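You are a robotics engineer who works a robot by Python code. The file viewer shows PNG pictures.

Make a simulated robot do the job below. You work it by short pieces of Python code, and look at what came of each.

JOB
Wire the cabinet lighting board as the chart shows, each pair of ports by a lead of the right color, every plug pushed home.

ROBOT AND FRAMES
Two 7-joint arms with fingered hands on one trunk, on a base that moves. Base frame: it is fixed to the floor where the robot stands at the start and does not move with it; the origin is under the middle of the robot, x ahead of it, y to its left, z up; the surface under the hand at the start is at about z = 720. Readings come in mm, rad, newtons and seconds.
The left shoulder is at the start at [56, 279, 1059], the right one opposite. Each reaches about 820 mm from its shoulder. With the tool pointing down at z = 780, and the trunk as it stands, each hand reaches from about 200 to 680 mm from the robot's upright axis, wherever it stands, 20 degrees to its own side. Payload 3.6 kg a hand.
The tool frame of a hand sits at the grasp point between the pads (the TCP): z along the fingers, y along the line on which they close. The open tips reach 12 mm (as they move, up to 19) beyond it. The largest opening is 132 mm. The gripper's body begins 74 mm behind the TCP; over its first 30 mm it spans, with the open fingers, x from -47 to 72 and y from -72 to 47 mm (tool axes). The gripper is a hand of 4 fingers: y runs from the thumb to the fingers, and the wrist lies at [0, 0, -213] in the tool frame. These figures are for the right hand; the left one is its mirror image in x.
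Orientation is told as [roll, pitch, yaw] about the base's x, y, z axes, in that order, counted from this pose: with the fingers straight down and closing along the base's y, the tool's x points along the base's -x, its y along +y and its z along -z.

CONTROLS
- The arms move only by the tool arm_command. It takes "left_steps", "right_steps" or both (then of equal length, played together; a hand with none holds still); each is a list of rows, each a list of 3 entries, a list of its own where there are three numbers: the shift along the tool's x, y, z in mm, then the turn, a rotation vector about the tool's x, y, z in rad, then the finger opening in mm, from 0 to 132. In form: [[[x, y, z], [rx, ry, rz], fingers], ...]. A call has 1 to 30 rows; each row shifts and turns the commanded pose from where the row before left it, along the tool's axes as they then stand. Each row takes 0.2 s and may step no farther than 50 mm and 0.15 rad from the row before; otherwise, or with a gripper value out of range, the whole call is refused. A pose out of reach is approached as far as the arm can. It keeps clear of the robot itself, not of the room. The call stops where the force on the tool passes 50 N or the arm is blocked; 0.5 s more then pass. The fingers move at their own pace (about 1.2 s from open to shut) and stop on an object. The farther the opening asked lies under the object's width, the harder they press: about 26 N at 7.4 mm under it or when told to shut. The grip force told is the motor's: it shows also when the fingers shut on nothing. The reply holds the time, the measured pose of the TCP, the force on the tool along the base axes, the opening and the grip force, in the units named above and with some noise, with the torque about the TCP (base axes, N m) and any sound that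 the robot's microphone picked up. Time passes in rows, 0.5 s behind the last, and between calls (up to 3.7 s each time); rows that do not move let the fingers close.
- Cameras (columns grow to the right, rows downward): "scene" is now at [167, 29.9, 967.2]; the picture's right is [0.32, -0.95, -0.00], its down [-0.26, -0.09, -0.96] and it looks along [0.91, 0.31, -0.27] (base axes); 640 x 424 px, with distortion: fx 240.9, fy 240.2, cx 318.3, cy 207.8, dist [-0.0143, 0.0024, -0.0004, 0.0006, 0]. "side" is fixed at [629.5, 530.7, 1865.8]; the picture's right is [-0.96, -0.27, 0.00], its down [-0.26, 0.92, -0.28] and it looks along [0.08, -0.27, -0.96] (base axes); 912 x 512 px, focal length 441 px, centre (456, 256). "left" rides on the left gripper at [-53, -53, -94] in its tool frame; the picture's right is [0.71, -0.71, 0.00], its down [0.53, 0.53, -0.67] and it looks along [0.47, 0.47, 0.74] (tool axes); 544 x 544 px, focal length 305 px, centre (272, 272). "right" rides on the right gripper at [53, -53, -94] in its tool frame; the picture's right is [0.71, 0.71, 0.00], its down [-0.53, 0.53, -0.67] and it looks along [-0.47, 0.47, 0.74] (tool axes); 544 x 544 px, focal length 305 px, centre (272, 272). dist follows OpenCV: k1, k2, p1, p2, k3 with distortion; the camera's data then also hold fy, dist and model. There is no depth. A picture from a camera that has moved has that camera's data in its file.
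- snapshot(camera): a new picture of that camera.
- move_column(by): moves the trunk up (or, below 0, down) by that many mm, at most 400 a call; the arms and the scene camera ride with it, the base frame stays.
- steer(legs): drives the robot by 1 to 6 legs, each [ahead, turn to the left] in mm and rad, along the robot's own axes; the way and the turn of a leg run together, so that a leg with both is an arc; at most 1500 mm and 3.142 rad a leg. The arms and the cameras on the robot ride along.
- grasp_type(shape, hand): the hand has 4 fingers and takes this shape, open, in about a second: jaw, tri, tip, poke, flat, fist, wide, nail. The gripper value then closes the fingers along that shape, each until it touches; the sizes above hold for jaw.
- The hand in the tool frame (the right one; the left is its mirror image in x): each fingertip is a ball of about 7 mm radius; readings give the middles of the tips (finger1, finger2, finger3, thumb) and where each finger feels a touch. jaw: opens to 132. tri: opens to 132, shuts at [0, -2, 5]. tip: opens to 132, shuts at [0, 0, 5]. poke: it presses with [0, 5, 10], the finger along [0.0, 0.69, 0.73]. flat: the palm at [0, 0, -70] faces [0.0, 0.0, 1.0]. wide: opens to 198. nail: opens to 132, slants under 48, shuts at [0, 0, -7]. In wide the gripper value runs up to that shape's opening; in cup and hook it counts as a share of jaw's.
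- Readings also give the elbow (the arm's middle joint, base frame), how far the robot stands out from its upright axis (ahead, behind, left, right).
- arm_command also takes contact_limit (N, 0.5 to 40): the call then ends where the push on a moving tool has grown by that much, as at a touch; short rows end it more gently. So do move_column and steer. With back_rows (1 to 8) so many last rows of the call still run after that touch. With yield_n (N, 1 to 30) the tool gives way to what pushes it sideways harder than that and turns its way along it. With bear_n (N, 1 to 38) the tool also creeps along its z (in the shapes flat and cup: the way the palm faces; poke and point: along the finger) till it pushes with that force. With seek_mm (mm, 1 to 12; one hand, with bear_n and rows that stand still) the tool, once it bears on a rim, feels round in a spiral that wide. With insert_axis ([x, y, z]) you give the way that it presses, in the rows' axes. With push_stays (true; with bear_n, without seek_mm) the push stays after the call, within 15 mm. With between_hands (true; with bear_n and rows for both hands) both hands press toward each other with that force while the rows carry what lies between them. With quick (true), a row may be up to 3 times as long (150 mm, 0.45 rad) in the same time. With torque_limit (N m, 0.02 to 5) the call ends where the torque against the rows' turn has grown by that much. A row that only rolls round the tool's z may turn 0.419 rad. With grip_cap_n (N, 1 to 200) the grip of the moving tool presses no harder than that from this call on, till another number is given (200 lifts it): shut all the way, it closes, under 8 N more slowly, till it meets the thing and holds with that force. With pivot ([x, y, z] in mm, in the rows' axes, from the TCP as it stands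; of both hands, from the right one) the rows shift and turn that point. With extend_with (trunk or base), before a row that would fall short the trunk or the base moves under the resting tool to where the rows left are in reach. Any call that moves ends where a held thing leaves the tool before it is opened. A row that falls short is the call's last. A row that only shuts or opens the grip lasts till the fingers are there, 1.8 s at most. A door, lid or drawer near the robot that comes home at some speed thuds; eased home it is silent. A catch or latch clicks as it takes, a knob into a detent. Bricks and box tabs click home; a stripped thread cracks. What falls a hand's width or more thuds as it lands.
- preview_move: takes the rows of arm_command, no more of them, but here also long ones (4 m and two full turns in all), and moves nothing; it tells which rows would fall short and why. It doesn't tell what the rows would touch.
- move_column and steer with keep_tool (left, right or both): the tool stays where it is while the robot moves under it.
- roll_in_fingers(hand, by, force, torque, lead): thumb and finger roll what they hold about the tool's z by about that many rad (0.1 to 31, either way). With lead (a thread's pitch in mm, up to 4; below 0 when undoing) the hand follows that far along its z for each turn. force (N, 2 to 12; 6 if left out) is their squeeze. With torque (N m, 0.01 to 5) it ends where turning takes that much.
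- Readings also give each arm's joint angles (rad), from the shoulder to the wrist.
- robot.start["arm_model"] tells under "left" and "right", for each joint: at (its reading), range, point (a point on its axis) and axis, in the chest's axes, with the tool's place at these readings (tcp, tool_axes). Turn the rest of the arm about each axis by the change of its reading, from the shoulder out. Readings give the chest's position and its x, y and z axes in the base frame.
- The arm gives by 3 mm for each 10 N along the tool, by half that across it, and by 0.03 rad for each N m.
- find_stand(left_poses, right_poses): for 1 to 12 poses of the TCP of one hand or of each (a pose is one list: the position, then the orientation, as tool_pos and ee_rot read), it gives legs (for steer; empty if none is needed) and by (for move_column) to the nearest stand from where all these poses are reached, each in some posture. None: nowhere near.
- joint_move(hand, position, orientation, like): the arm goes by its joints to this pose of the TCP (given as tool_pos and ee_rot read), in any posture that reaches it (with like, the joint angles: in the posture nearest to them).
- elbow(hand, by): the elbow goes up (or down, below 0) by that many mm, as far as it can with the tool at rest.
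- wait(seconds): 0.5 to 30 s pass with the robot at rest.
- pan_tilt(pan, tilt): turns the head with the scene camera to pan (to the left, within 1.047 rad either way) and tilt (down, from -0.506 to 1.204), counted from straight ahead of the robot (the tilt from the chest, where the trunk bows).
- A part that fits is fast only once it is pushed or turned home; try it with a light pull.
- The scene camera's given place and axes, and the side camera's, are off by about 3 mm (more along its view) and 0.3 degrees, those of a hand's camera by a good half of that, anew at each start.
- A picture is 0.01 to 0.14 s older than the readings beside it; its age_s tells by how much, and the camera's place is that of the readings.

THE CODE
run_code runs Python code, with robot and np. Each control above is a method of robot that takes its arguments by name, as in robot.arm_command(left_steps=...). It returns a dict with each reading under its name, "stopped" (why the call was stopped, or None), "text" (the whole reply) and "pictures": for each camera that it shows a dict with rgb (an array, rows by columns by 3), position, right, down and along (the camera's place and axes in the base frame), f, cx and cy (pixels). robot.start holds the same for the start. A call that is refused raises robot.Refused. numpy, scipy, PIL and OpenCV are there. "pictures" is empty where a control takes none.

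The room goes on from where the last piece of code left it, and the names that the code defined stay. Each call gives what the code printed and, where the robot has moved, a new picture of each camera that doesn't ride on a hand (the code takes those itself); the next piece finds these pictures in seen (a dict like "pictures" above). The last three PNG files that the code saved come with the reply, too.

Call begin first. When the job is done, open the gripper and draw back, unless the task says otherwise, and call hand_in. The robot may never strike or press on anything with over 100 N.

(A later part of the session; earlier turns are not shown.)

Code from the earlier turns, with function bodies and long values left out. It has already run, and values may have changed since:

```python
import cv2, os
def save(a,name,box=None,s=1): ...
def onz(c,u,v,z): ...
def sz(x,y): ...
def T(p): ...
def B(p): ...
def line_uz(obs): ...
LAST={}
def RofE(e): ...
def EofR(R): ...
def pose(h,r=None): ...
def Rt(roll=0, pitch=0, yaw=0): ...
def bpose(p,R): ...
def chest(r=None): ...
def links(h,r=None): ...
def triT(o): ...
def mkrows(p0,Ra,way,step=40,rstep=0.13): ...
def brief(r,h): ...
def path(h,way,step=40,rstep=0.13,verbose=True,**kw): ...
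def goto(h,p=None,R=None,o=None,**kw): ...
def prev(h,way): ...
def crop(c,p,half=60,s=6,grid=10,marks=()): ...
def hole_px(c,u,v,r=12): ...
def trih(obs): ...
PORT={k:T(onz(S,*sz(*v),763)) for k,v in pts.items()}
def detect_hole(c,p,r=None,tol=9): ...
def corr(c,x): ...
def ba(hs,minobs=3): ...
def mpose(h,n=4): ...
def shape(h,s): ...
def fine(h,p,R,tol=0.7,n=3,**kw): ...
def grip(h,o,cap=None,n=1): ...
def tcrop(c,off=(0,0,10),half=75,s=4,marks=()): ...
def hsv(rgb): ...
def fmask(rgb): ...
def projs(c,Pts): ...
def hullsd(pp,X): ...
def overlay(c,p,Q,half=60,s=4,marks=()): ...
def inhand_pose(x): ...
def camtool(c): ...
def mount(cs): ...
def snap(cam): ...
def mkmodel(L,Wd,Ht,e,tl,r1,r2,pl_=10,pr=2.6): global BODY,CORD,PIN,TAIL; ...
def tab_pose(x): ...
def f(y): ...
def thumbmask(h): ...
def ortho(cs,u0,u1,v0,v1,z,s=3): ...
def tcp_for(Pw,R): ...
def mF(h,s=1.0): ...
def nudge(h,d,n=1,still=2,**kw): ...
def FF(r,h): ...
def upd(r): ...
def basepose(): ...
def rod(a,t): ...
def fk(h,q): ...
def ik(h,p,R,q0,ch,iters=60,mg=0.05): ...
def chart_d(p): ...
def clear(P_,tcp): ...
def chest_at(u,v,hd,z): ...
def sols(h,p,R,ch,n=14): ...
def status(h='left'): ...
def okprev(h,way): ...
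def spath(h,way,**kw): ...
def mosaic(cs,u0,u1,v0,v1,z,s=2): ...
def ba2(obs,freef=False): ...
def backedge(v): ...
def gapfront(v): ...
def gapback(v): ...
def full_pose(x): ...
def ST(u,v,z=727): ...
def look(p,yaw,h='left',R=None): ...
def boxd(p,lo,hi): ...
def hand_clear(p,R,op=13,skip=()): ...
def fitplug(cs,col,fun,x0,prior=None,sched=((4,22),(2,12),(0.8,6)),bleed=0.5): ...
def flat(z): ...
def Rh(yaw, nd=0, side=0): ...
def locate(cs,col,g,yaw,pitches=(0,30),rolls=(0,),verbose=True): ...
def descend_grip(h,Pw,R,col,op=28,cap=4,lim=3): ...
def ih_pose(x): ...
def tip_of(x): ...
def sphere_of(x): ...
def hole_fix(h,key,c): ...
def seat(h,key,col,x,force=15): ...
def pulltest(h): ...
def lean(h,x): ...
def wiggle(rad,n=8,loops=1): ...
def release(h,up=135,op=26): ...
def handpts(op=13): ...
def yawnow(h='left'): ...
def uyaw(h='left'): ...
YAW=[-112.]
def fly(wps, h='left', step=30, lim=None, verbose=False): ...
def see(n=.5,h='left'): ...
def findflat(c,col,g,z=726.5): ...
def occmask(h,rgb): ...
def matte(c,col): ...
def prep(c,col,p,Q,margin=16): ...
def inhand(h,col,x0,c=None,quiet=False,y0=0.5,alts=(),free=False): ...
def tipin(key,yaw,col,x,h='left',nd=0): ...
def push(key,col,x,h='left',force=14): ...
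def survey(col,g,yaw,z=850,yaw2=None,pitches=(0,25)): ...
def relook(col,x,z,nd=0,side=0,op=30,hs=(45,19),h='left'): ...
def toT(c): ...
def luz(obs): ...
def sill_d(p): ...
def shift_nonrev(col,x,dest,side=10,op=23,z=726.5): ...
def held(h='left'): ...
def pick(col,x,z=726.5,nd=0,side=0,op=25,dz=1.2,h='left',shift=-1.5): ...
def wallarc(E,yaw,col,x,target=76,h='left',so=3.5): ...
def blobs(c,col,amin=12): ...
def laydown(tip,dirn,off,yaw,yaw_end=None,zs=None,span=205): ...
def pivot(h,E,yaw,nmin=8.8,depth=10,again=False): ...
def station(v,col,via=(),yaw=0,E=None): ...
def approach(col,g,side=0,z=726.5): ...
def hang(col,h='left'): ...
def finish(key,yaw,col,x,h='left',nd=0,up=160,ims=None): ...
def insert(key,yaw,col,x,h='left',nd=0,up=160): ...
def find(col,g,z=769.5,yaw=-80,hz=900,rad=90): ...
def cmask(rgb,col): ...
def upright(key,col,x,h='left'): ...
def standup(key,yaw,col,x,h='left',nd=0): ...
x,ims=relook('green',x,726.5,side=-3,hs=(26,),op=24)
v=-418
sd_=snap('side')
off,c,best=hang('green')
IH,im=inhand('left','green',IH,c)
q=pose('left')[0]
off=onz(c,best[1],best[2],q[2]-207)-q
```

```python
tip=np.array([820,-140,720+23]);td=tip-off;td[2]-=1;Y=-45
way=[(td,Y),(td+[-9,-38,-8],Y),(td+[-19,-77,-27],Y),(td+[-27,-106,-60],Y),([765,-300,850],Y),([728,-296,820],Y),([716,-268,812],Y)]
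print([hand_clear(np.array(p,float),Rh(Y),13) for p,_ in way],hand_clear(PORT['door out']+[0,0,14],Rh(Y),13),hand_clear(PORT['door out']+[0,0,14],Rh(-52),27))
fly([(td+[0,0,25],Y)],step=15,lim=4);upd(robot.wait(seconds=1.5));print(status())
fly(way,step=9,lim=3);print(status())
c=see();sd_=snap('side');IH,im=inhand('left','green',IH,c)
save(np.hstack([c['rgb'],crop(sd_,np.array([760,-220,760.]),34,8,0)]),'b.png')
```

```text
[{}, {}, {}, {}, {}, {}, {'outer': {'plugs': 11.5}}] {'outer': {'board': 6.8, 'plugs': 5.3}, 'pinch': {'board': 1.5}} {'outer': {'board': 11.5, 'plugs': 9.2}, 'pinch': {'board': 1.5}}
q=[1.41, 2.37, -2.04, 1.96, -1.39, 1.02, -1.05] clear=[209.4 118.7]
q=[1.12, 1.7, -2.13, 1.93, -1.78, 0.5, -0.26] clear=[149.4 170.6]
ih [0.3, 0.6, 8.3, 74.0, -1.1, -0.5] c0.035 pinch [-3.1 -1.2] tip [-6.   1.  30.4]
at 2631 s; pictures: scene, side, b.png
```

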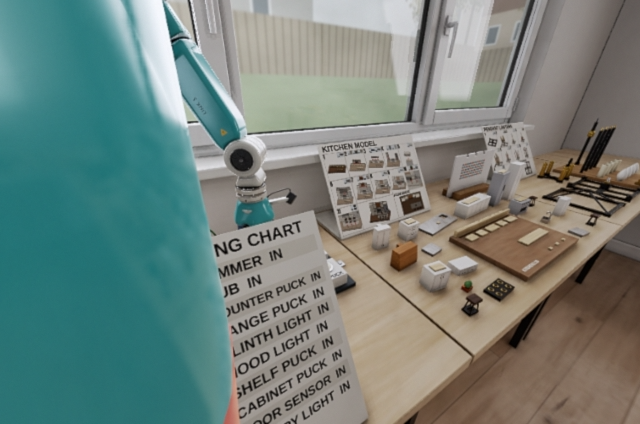

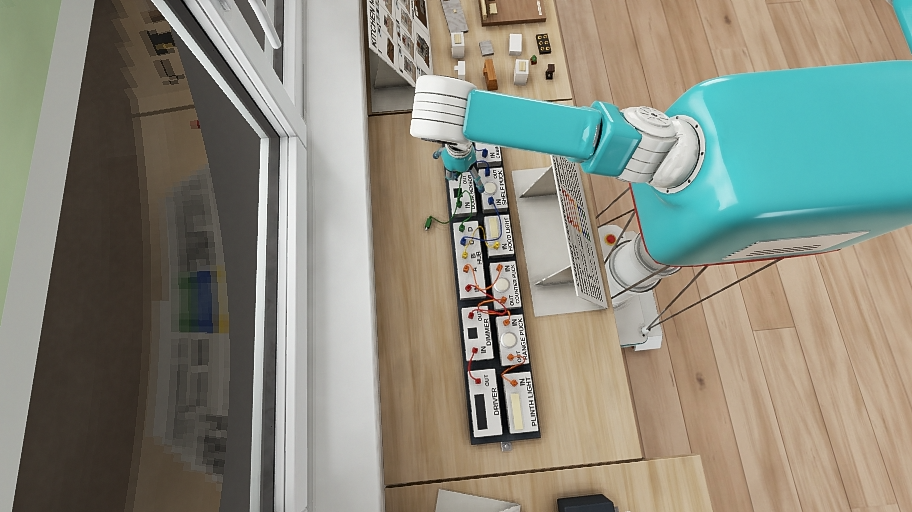

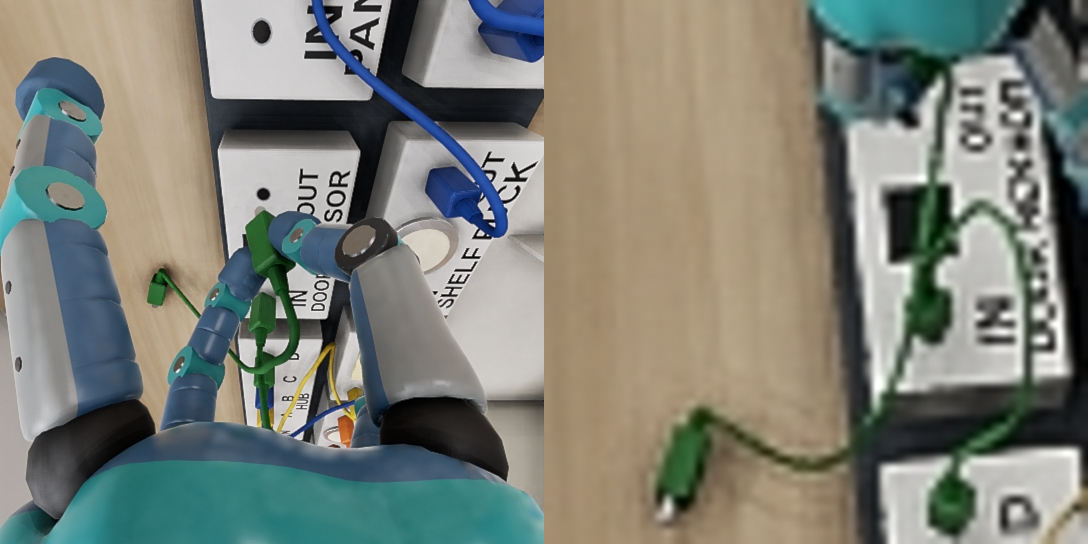

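```python
Y=-57;print(hand_clear(PORT['door out']+[-3,5,14],Rh(Y),13),hand_clear(PORT['door out']+[0,0,14],Rh(Y),27))
IH,ok=insert('door out',Y,'green',IH,up=160);print(ok,status())
c=snap('left');save(c['rgb'],'b.png')
```

```text
{'outer': {'board': 3.6, 'plugs': 15.3}, 'pinch': {'board': 1.5}} {'outer': {'board': 10.3, 'plugs': 16.2}, 'pinch': {'board': 1.5}}
clear {'outer': {'board': 6.5, 'plugs': 17.6}, 'pinch': {'board': 4.5}}
ih [0.3, 0.5, 7.8, 73.0, 1.0, -1.0] c0.025 pinch [-2.6 -1.1] tip [-6.5  0.1 29.8]
hole seen off [-0.2 -0.9]
left p=[ 713.3 -263.6  789.9] rpy=[ -0.2   0.2 -57.1] F=[-0.5  1.5  2. ] op=7.3 gf=7.4 elb=[ 753.8 -150.  1268.1] stop=stopped in row 10 (left hand): the force on the tool changed by as much as was asked; the commanded pose now lies on the row's line, as far along as the tool got
ih [0.1, 0.5, 7.2, 73.8, 0.8, -0.4] c0.010 pinch [-2.1 -0.7] tip [-6.3  0.2 29.3]
sphere [-2.2  0.7  0.5] [-0.   0.8  2.9]
 lean [-3.5 -2.5] sphere [-0.5 -0.9 -1.7] F [-1.3  0.6  3.9] c0.009 [ 1.8  0.8  7.4 90.1]
 lean [-2.6 -1.4] sphere [-1.3 -0.5 -0.4] F [-0.3  0.7  4.4] c0.011 [ 1.8  0.8  7.2 90.5]
 lean [-1.3 -1.9] sphere [-0.1 -0.2 -2.9] F [-0.4  0.7  2.8] c0.010 [ 1.7  0.8  7.5 89.3]
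  HEARD snap
 push: tip [ -1.2  -1.9 -10.4] lean [-0.2 -0.4] F [ 0.   2.7 13.8] None snap True [ 2.   1.1  5.4 90.3]
pull [-0.1  2.1 -2.7] rose 3.1
left p=[ 716.8 -271.2  945.5] rpy=[  0.   -0.3 -57.2] F=[-0.1 -0.4  0.3] op=27.5 gf=0.1 elb=[ 748.3  -41.7 1336. ] stop=None
SEATED door out 19
True q=[1.26, 2.06, -1.88, 2.13, -1.55, 0.91, -0.73] clear=[160.2 185.4]
at 2668 s; pictures: scene, side, a.png, b.png
```

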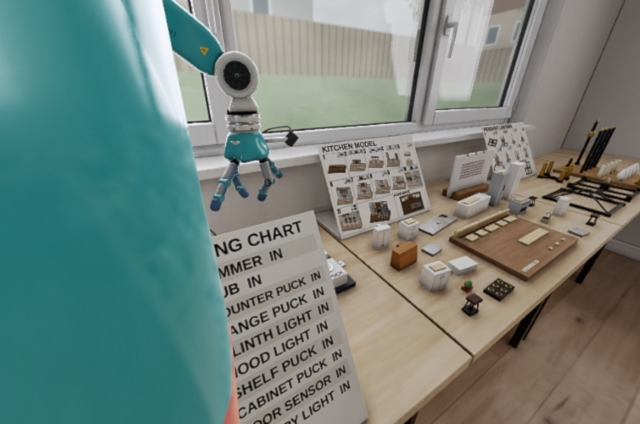

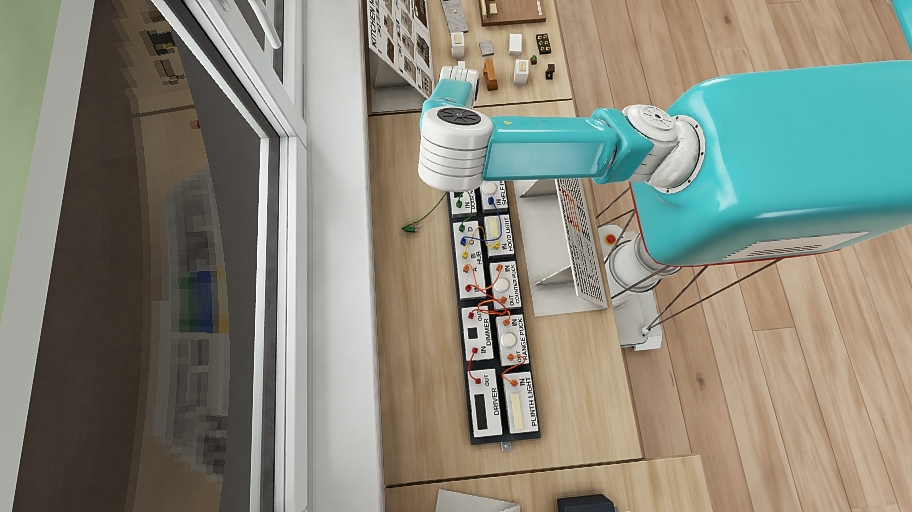

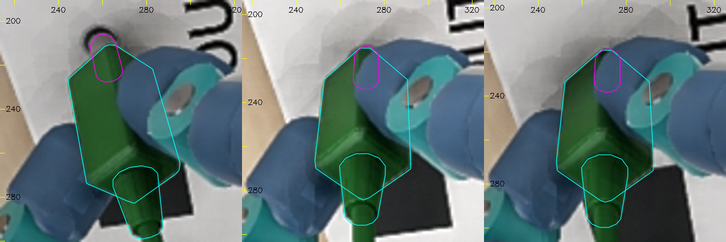

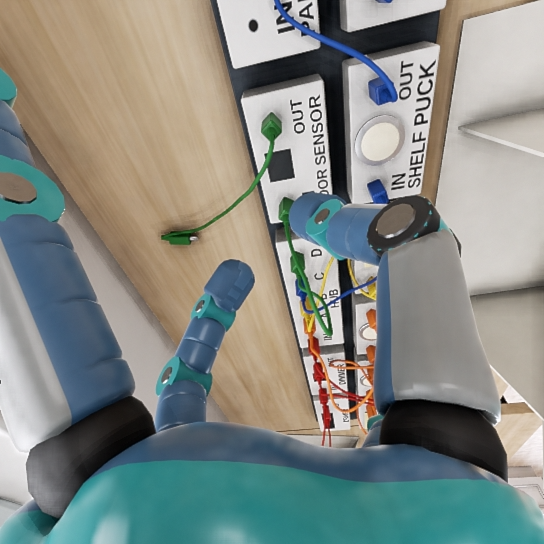

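```python
g=onz(c,180,239,726.5);print(g)
fly([([800,-230,945],-50),([815,-200,850],-45)],lim=3,step=15);c1=see();print(status())
fits=[fitplug([c1],'green',flat(726.5),[g[0],g[1],a],prior=[40,40,60],sched=((3,14),(1,8))) for a in (150,180,210)]
print(fits);x=min(fits,key=lambda f:f[1])[0]
sd_=snap('side')
save(np.hstack([overlay(c1,*flat(726.5)(x),half=55),cv2.resize(c1['rgb'],(440,440)),crop(sd_,g,27,8,0)[:440].copy() if False else cv2.resize(crop(sd_,g,27,8,0),(440,440))]),'a.png')
```

```text
[ 862.4 -150.5  726.5]
q=[1.12, 1.93, -2.23, 1.77, -1.24, 0.48, -1.03] clear=[206.7  68.9]
[(array([ 859.2, -153.8,  169. ]), np.float64(0.08398687186205116)), (array([ 859.2, -153.8,  169.1]), np.float64(0.08368891654387936)), (array([ 859.1, -153.8,  169.1]), np.float64(0.08576489873854844))]
at 2677 s; pictures: scene, side, a.png
```

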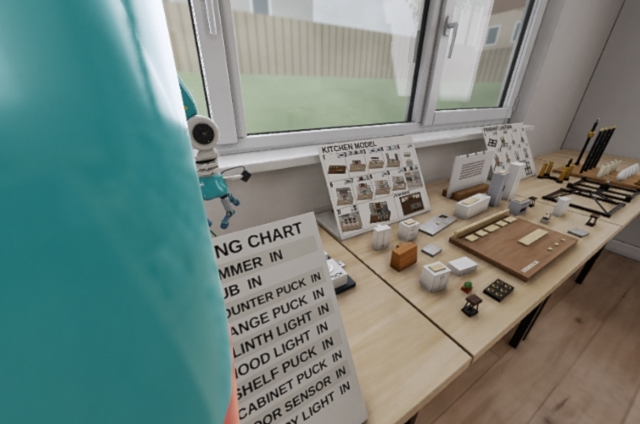

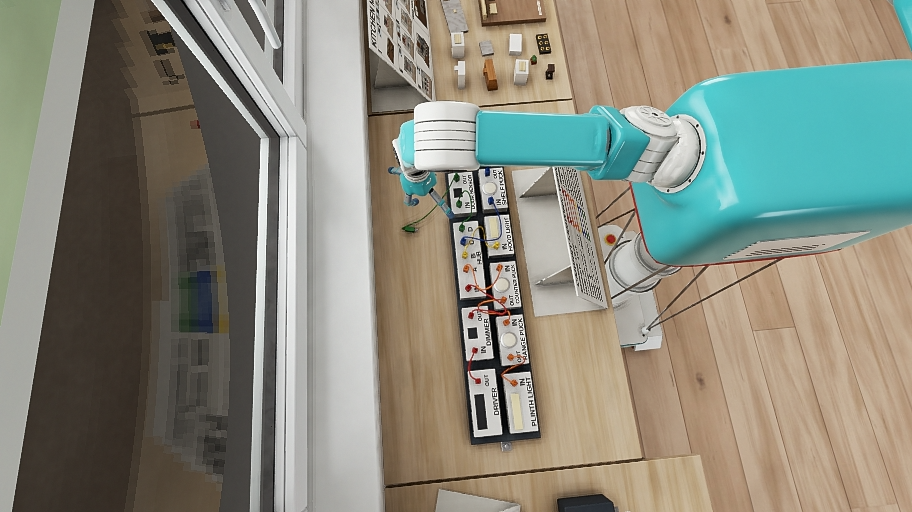

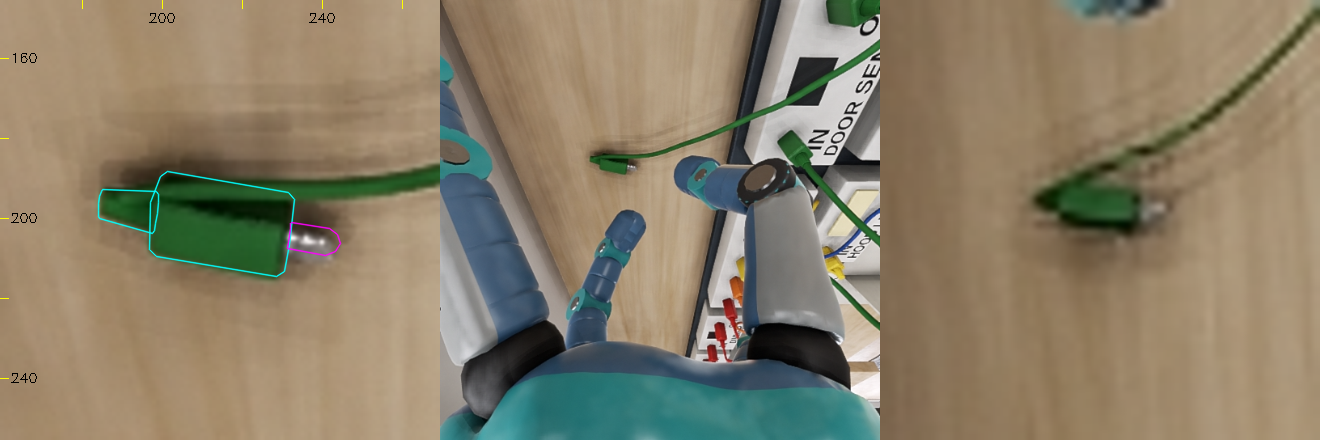

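```python
fly([([790,-250,985],-80)],lim=3,step=20)
upd(robot.steer(legs=[[-70,0]]));print(basepose(),pose('left')[0],status(),LAST['stopped'])
grip('left',0,cap=4,n=3);tips=np.array(LAST['left_fingertips']);print(tips)
fly([([828,-165,900],-90),([830,-165,800],-90)],lim=3,step=15);c1=see();print(status())
x,im=findflat(c1,'green',x)
m=cmask(c1['rgb'],'green')
save(np.hstack([im,cv2.resize(c1['rgb'],(440,440))]),'a.png')
print(hand_clear(np.array([832,-163,733.]),Rh(-90),0),hand_clear(np.array([860,-125,733.]),Rh(-90),0))
```

```text
[173.3  40.4 -90.3] [ 789.5 -180.6  983.3] q=[1.26, 2.19, -1.84, 1.96, -1.35, 1.01, -1.48] clear=[209.2 143. ] None
[[-86.2  -1.   -2.3]
 [ -0.4   5.3   5.2]
 [ 86.9   0.   -2.5]
 [  0.1  -3.9   4.3]]
q=[1.0, 1.7, -2.19, 1.56, -0.99, 0.4, -1.96] clear=[201.5  54.4]
flat [ 861.1 -153.4  165.4] 0.117
{'outer': {'table': 2.5}, 'pinch': {'table': 0.5}} {'outer': {'table': 2.5}, 'pinch': {'table': 0.5}, 'wrist': {'wall': 18.0}}
at 2696 s; pictures: scene, side, a.png
```

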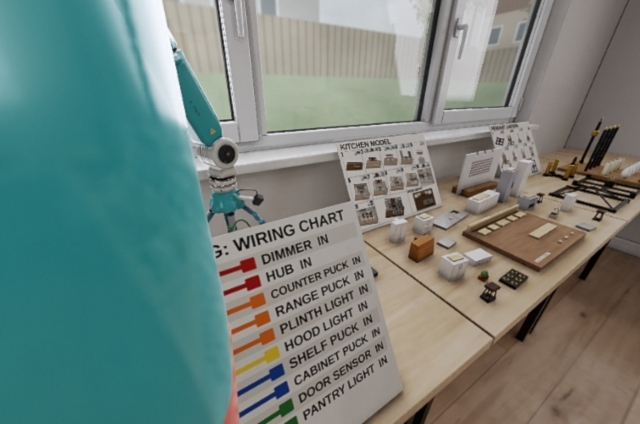

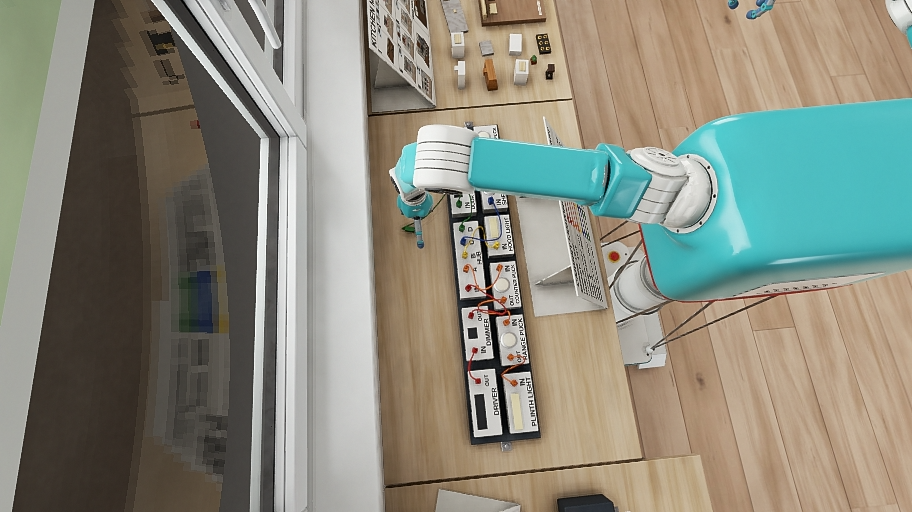

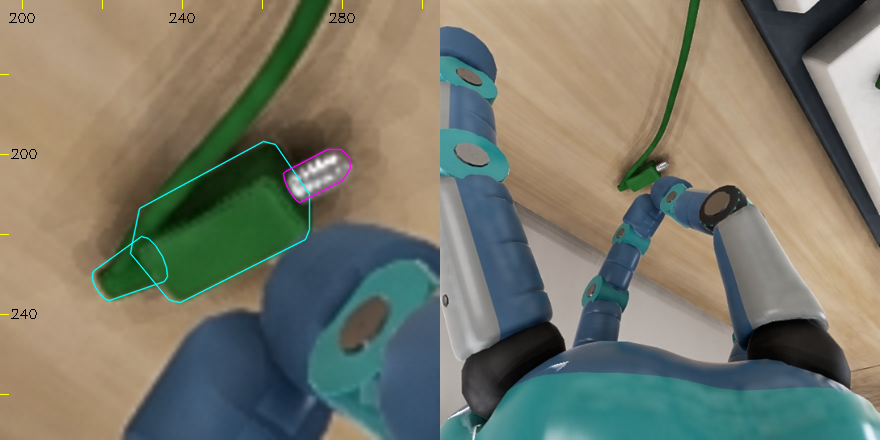

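```python
R=Rh(-90,0,6);f2=np.array(LAST['left_fingertips'][1])
def P_(u,v,z=728.6): return np.array([u,v,z])-R@f2
p=P_(837,-161);print(p,hand_clear(p,R,0))
fly([(p+[0,0,18],-90,0,6)],lim=3,step=10);fine('left',p+[0,0,12],R,tol=0.8)
r=goto('left',p,R,step=2,contact_limit=2.5,verbose=False);q,Q=mpose('left',1);print(q-p,r['stopped'],LAST.get('left_touch'))
ims=[snap('left')['rgb'][120:330,160:370]]
z=max(728.6,(q+Q@f2)[2]+0.6) if r['stopped'] else 728.6
for u,v in ((840,-150),(844,-141),(851,-134)):
    r=goto('left',P_(u,v,z),R,step=2,contact_limit=3,verbose=False);c=snap('left');ims.append(c['rgb'][120:330,160:370])
    print(pose('left')[0],r['stopped'],LAST.get('left_touch'),status())
    if r['stopped']: break
q,Q=pose('left');goto('left',q+[-6,-2,0],R,step=3,contact_limit=3,verbose=False);goto('left',q+[-8,-2,45],R,step=8,contact_limit=3,verbose=False)
c=see();save(np.hstack(ims),'a.png',s=1.5);save(c['rgb'],'b.png')
```

```text
[ 831.2 -160.6  733.2] {'outer': {'table': 2.7}, 'pinch': {'table': 0.1}}
[-0.1 -0.   0.5] None None
left p=[ 832.8 -156.9  732.7] rpy=[  6.2   0.1 -90.1] F=[ 0.   0.9 -0.3] op=0.1 gf=4.5 elb=[ 758.   -75.1 1220.3] stop=stopped in row 4 (left hand): the force on the tool changed by as much as was asked; the commanded pose now lies on the row's line, as far along as the tool got
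[ 832.8 -156.9  732.7] stopped in row 4 (left hand): the force on the tool changed by as much as was asked; the commanded pose now lies on the row's line, as far along as the tool got None q=[0.84, 1.59, -2.12, 1.53, -1.44, 0.26, -1.48] clear=[175.6  68.7]
at 2708 s; pictures: scene, side, a.png, b.png
```

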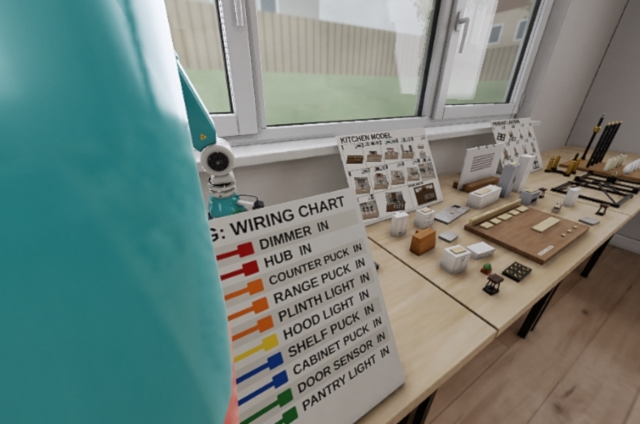

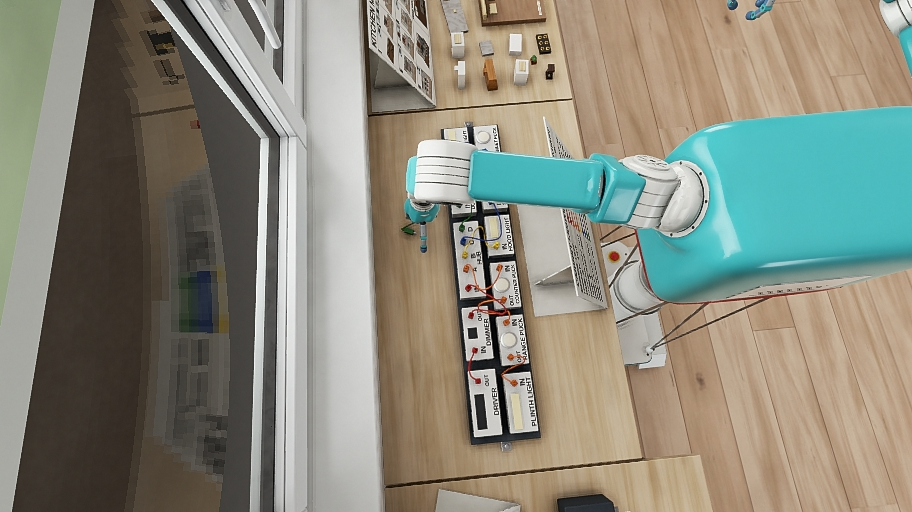

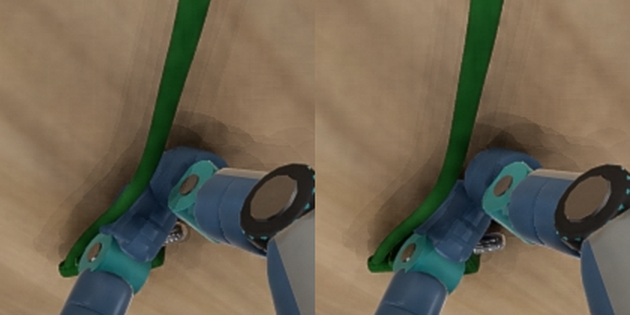

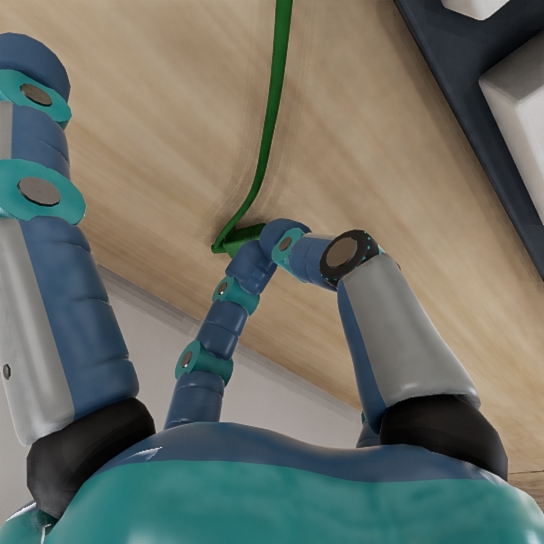

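```python
z=730.0;p=P_(836,-160,z)
fly([(p+[0,0,16],-90,0,6)],lim=3,step=10);fine('left',p+[0,0,12],R,tol=0.8)
r=goto('left',p,R,step=2,contact_limit=2.5,verbose=False);q,Q=mpose('left',1);print(q-p,r['stopped'],LAST.get('left_touch'))
ims=[snap('left')['rgb'][120:330,160:370]]
for u,v in ((840,-150),(844,-141),(851,-133)):
    r=goto('left',P_(u,v,z),R,step=2,contact_limit=5,verbose=False);c=snap('left');ims.append(c['rgb'][120:330,160:370])
    print(pose('left')[0],r['stopped'],LAST.get('left_touch'),status())
    if r['stopped']: break
q,Q=pose('left');goto('left',q+[-6,0,0.5],R,step=3,contact_limit=3,verbose=False);goto('left',q+[-8,2,50],R,step=8,contact_limit=3,verbose=False)
fly([([835,-125,810],-90)],lim=3,step=10)
c=see();save(np.hstack(ims),'a.png',s=1.5);save(c['rgb'],'b.png')
```

```text
[-1.8 -1.3  1.6] None None
[ 834.3 -150.4  733.8] None None q=[0.77, 1.59, -2.05, 1.52, -1.45, 0.26, -1.49] clear=[179.2  66.9]
[ 838.3 -138.6  735.6] None None q=[0.74, 1.61, -2.04, 1.53, -1.42, 0.24, -1.54] clear=[179.6  62.3]
[ 844.3 -133.7  734.2] None None q=[0.71, 1.61, -2.02, 1.51, -1.36, 0.24, -1.61] clear=[178.8  56. ]
at 2725 s; pictures: scene, side, a.png, b.png
```

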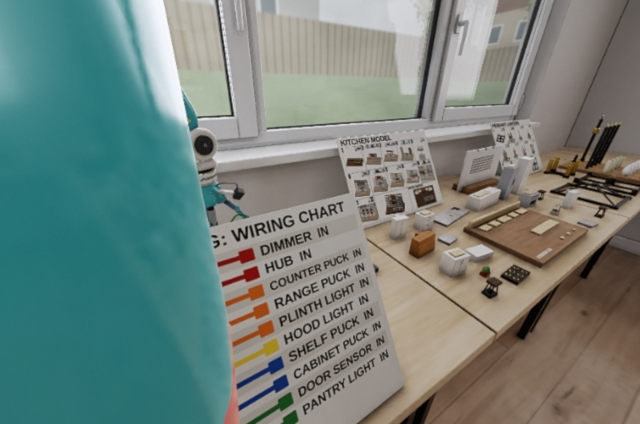

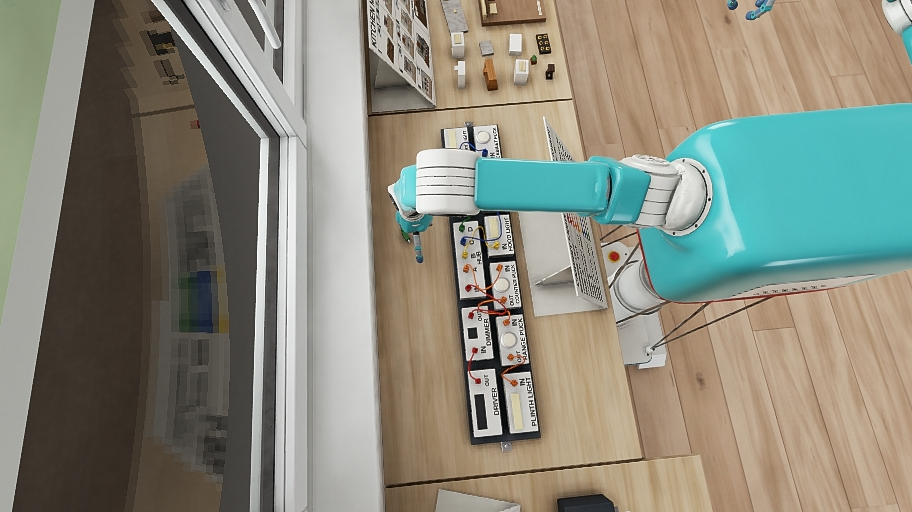

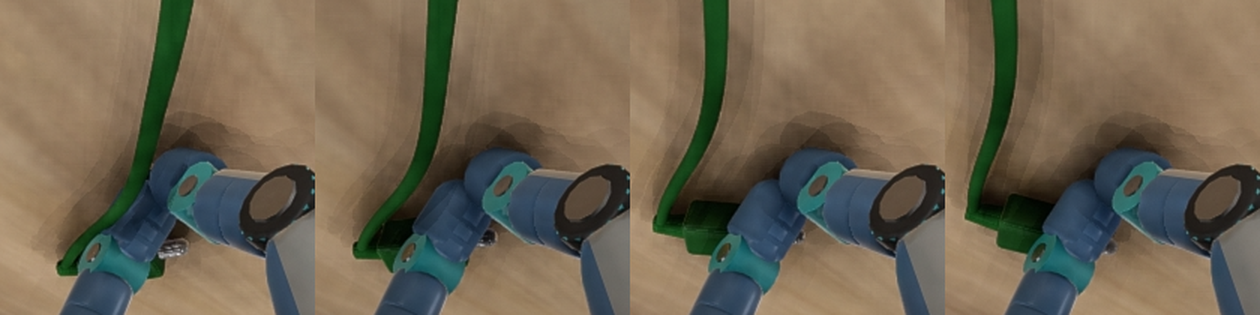

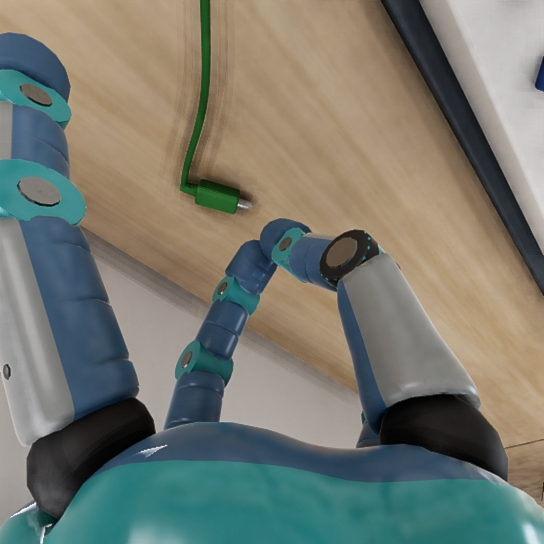

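```python
g=onz(c,216,197,726.5);x,im=findflat(c,'green',[g[0],g[1],115])
grip('left',26)
for sd in (0,-5,-8):
    R=Rh(x[2],0,sd);p=tcp_for([x[0],x[1],728.5],R);print(sd,[hand_clear(p+[0,0,dz],R,24) for dz in (0,30,70,150)])
fly([([815,-150,965],-90),([805,-150,965],x[2])],lim=3,step=20);print(status())
R=Rh(x[2],0,-6);p=tcp_for([x[0],x[1],728.5],R)
print(okprev('left',[(p+[-25,0,140],R),(p+[-5,0,60],R),(p,R)]))
```

```text
flat [ 872.5 -135.4  116.5] 0.034
0 [{'outer': {'table': 9.5}, 'pinch': {'table': 1.5}, 'body': {'wall': 13.2}, 'wrist': {'wall': 5.5}}, {'cam': {'wall': 24.0}, 'body': {'wall': 9.5}, 'wrist': {'wall': 11.5}}, {'cam': {'wall': 6.6}, 'body': {'wall': 9.5}}, {'outer': {'wall': 11.3}, 'pinch': {'wall': 15.9}, 'cam': {'wall': 24.8}, 'body': {'wall': 21.5}}]
-5 [{'outer': {'table': 9.5}, 'pinch': {'table': -0.1}, 'body': {'wall': 24.9}, 'wrist': {'wall': 22.6}}, {'body': {'wall': 21.6}}, {'cam': {'wall': 15.3}, 'body': {'wall': 18.1}}, {'outer': {'wall': 12.8}, 'pinch': {'wall': 18.6}}]
-8 [{'outer': {'table': 9.4}, 'pinch': {'table': -1.0}}, {}, {'cam': {'wall': 20.7}, 'body': {'wall': 23.3}}, {'outer': {'wall': 13.7}, 'pinch': {'wall': 20.3}}]
q=[0.67, 2.24, -1.47, 1.96, -1.13, 0.78, 1.77] clear=[185.  119.5]
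True
at 2739 s; pictures: scene, side
```

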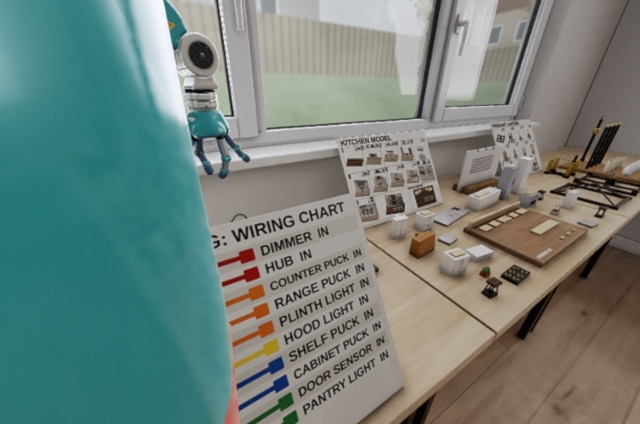

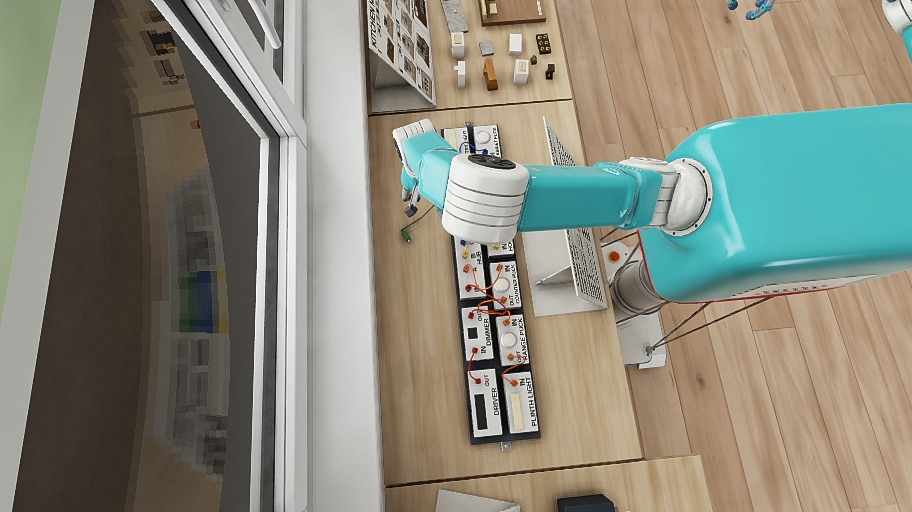

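```python
Y=x[2];R=Rh(Y,0,-7);p=tcp_for([x[0],x[1],728.5],R)
fly([(p+[-35,0,150],Y,0,-7),(p+[-18,0,70],Y,0,-7),(p+[-6,0,40],Y,0,-7)],lim=3,step=12);print(status())
x,ims=relook('green',x,726.5,side=-7,hs=(25,),op=24)
IH,im=pick('green',x,side=-7,op=22,dz=0.7,shift=-0.3);print(status())
q,Q=pose('left');fly([(q+[-35,-30,35],YAW[0],0,-5)],lim=3,step=10)
c=see();save(np.hstack([ims[0],im,cv2.resize(c['rgb'],(440,440))]),'a.png',s=.8);print(status())
```

```text
q=[0.42, 1.71, -1.56, 1.51, -1.33, 0.48, 1.86] clear=[178.2  31.9]
flat [ 872.7 -136.6  117.1] 0.106
clear {'outer': {'table': 10.2}, 'pinch': {'table': 0.2}}
at [ 1.2 -0.6  0.4] [ 0.3  0.1 -0. ] None
op 10.8 [None, [0.0, 5.3, 5.7], None, [0.7, -8.0, 4.1]]
ih [-0.5, 0.8, 10.5, 1.3, 0.0, 2.1] c0.069 pinch [-0.6 -5.5] tip [-23.5   0.8  11.1]
q=[0.4, 1.66, -1.54, 1.42, -1.29, 0.48, 1.82] clear=[176.1  24.8]
q=[0.49, 1.74, -1.52, 1.6, -1.42, 0.56, 1.99] clear=[180.3  54.4]
at 2765 s; pictures: scene, side, a.png
```

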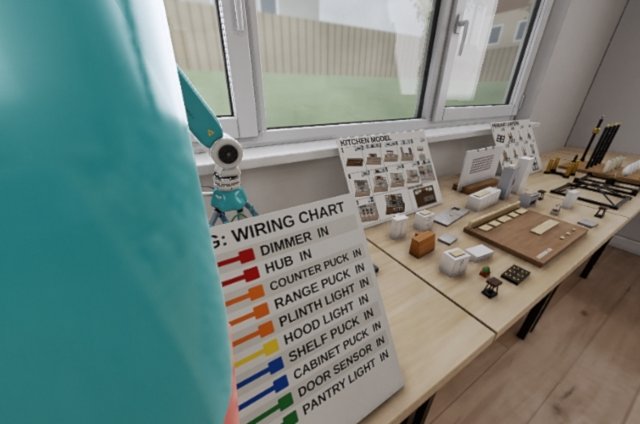

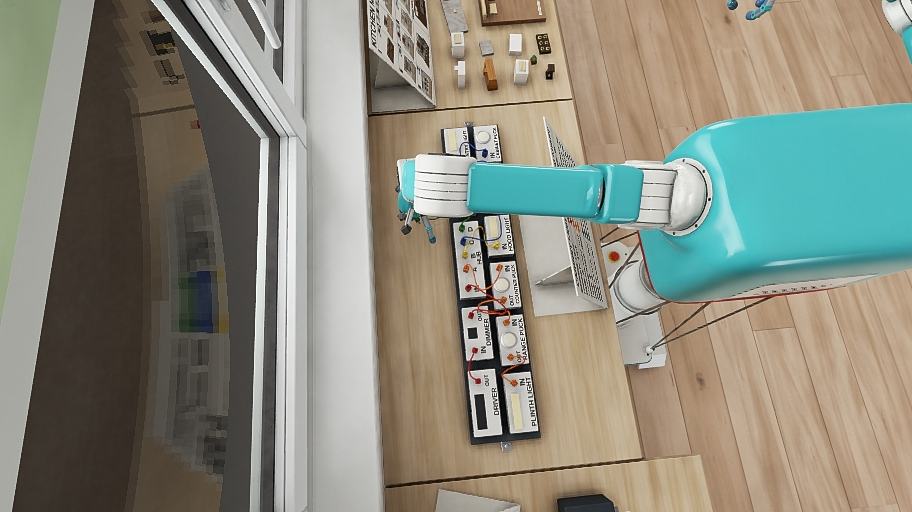

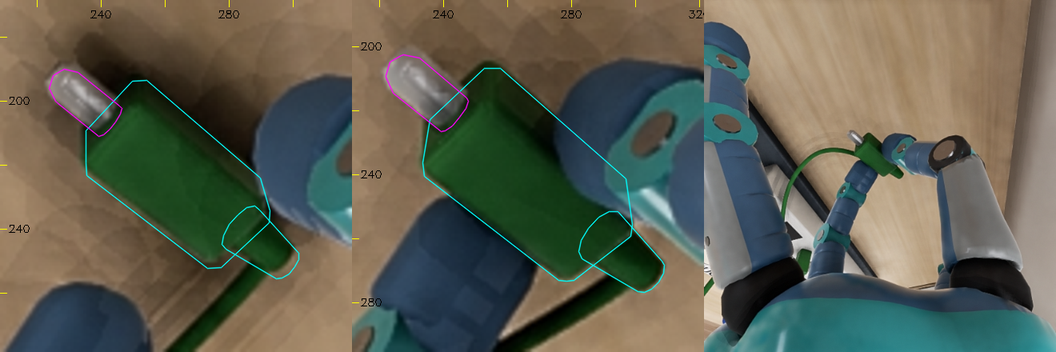

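```python
c=see();x1,im1=inhand('left','green',[0,0,6,0],c);x2,im2=inhand('left','green',[0,0,9,0],c,free=True)
print(LAST['left_opening'],LAST.get('left_touch'),LAST['left_fingertips'])
save(np.hstack([im1,im2,cv2.resize(c['rgb'][170:280,210:320],(440,440),interpolation=cv2.INTER_CUBIC)]),'a.png')
```

```text
ih [-1.2, 0.7, 10.0, 1.6, -0.5, -0.8] c0.042 pinch [-1.4 -5. ] tip [-24.2   0.8  10.7]
ih [-1.1, 0.8, 10.3, 2.2, -0.8, -1.9] c0.042 pinch [-1.3 -5.3] tip [-24.1   1.2  11.2]
9.6 [None, [0.5, 6.4, 5.9], None, [-0.3, -7.3, 5.0]] [[-81.9, -0.3, -0.1], [-0.2, 11.4, 6.5], [82.0, 1.0, -0.2], [0.7, -12.6, 5.1]]
at 2765 s; pictures: scene, side, a.png
```

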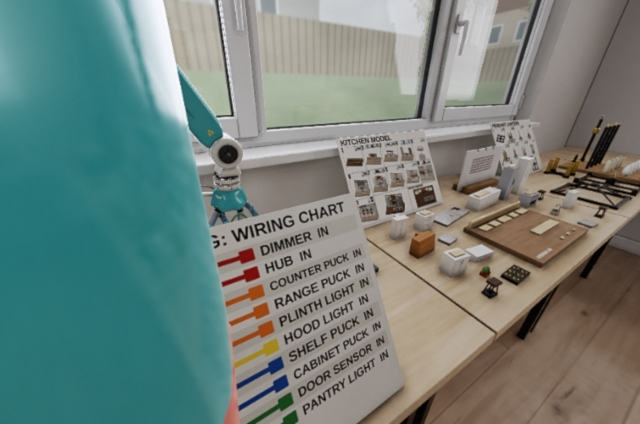

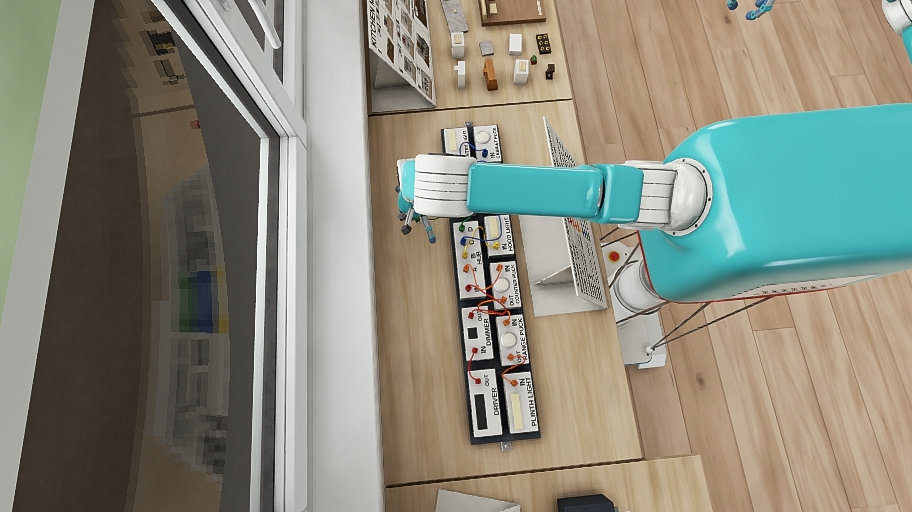

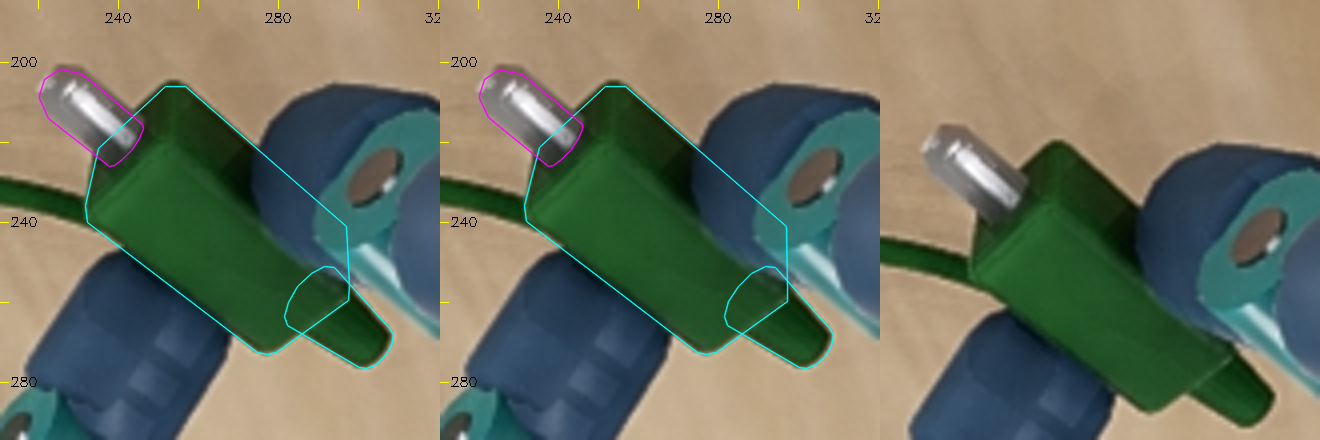

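```python
IH=x1
way=[([825,-178,860],110),([805,-220,935],90),([795,-330,930],40),([790,-425,880],0),([775,-425,822],0)]
print([hand_clear(np.array(p,float),Rh(y),13) for p,y in way])
fly(way,lim=3,step=14);print(status())
c=see();sd_=snap('side');IH,im=inhand('left','green',IH,c);print(LAST['left_fingertips'])
save(np.hstack([c['rgb'],crop(sd_,np.array([740,-340,790.]),34,8,0)]),'b.png')
```

```text
[{}, {}, {}, {}, {}]
q=[0.85, 1.19, -1.24, 0.91, -1.44, 1.12, -0.14] clear=[157.1 110.5]
ih [-0.8, 0.4, 9.9, 2.4, -0.1, 0.1] c0.046 pinch [-1.  -4.9] tip [-23.8   0.4  10.9]
[[-81.9, -0.3, -0.1], [-0.3, 9.4, 5.2], [82.0, 1.0, -0.2], [0.7, -12.6, 5.1]]
at 2784 s; pictures: scene, side, b.png
```

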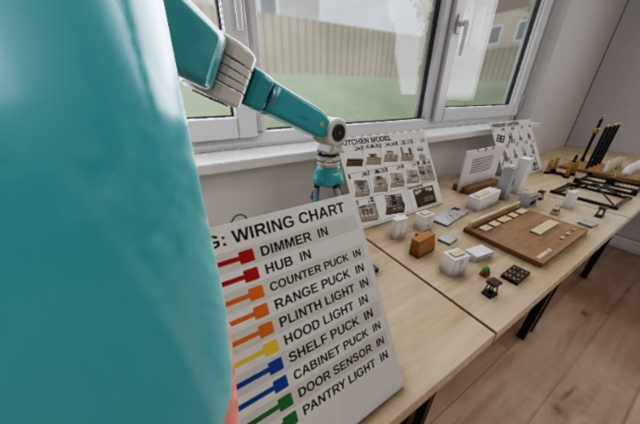

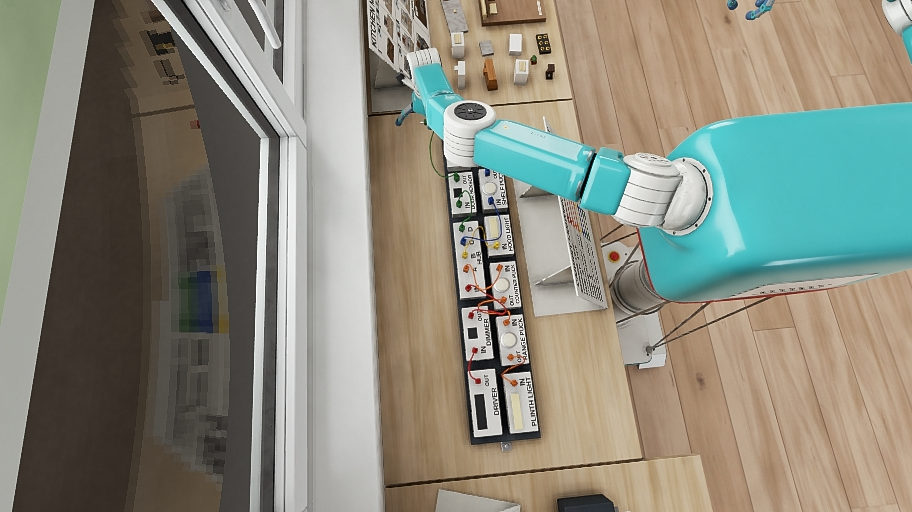

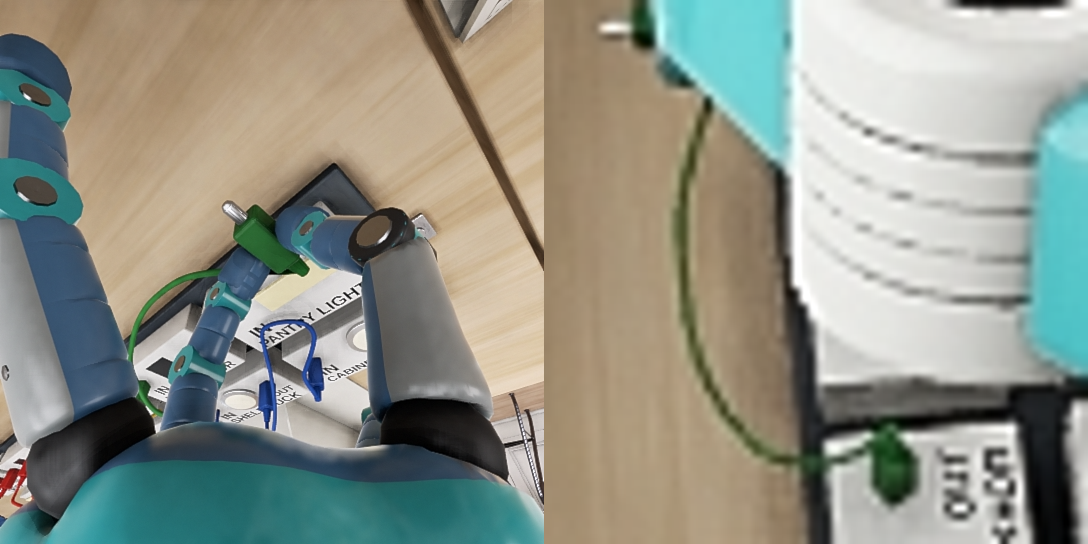

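```python
upd(robot.steer(legs=[[55,0]],keep_tool='left'));print(basepose(),pose('left')[0],status(),LAST['stopped'],held('left'))
IH=station(-402,'green',via=[([762,-405,815],0)]);print(status(),LAST.get('left_touch'))
```

```text
[173.9 -12.  -90.3] [ 775.8 -425.9  820.6] q=[0.74, 1.38, -1.24, 1.22, -1.45, 1.03, -0.03] clear=[167.3 110.5] None True
pivot end [0.1 0.3 0.9] [ 2.6 -0.1 -0.3]
ih [-0.5, 0.2, 11.7, 48.5, 2.9, 0.9] c0.028 pinch [-5.3 -4. ] tip [-15.7  -1.   28.9]
q=[0.69, 1.41, -1.25, 1.36, -1.5, 0.96, 0.08] clear=[169.7 129.9] [None, [0.4, 5.1, 4.6], None, [-0.9, -8.3, 5.2]]
at 2803 s; pictures: scene, side, b.png
```

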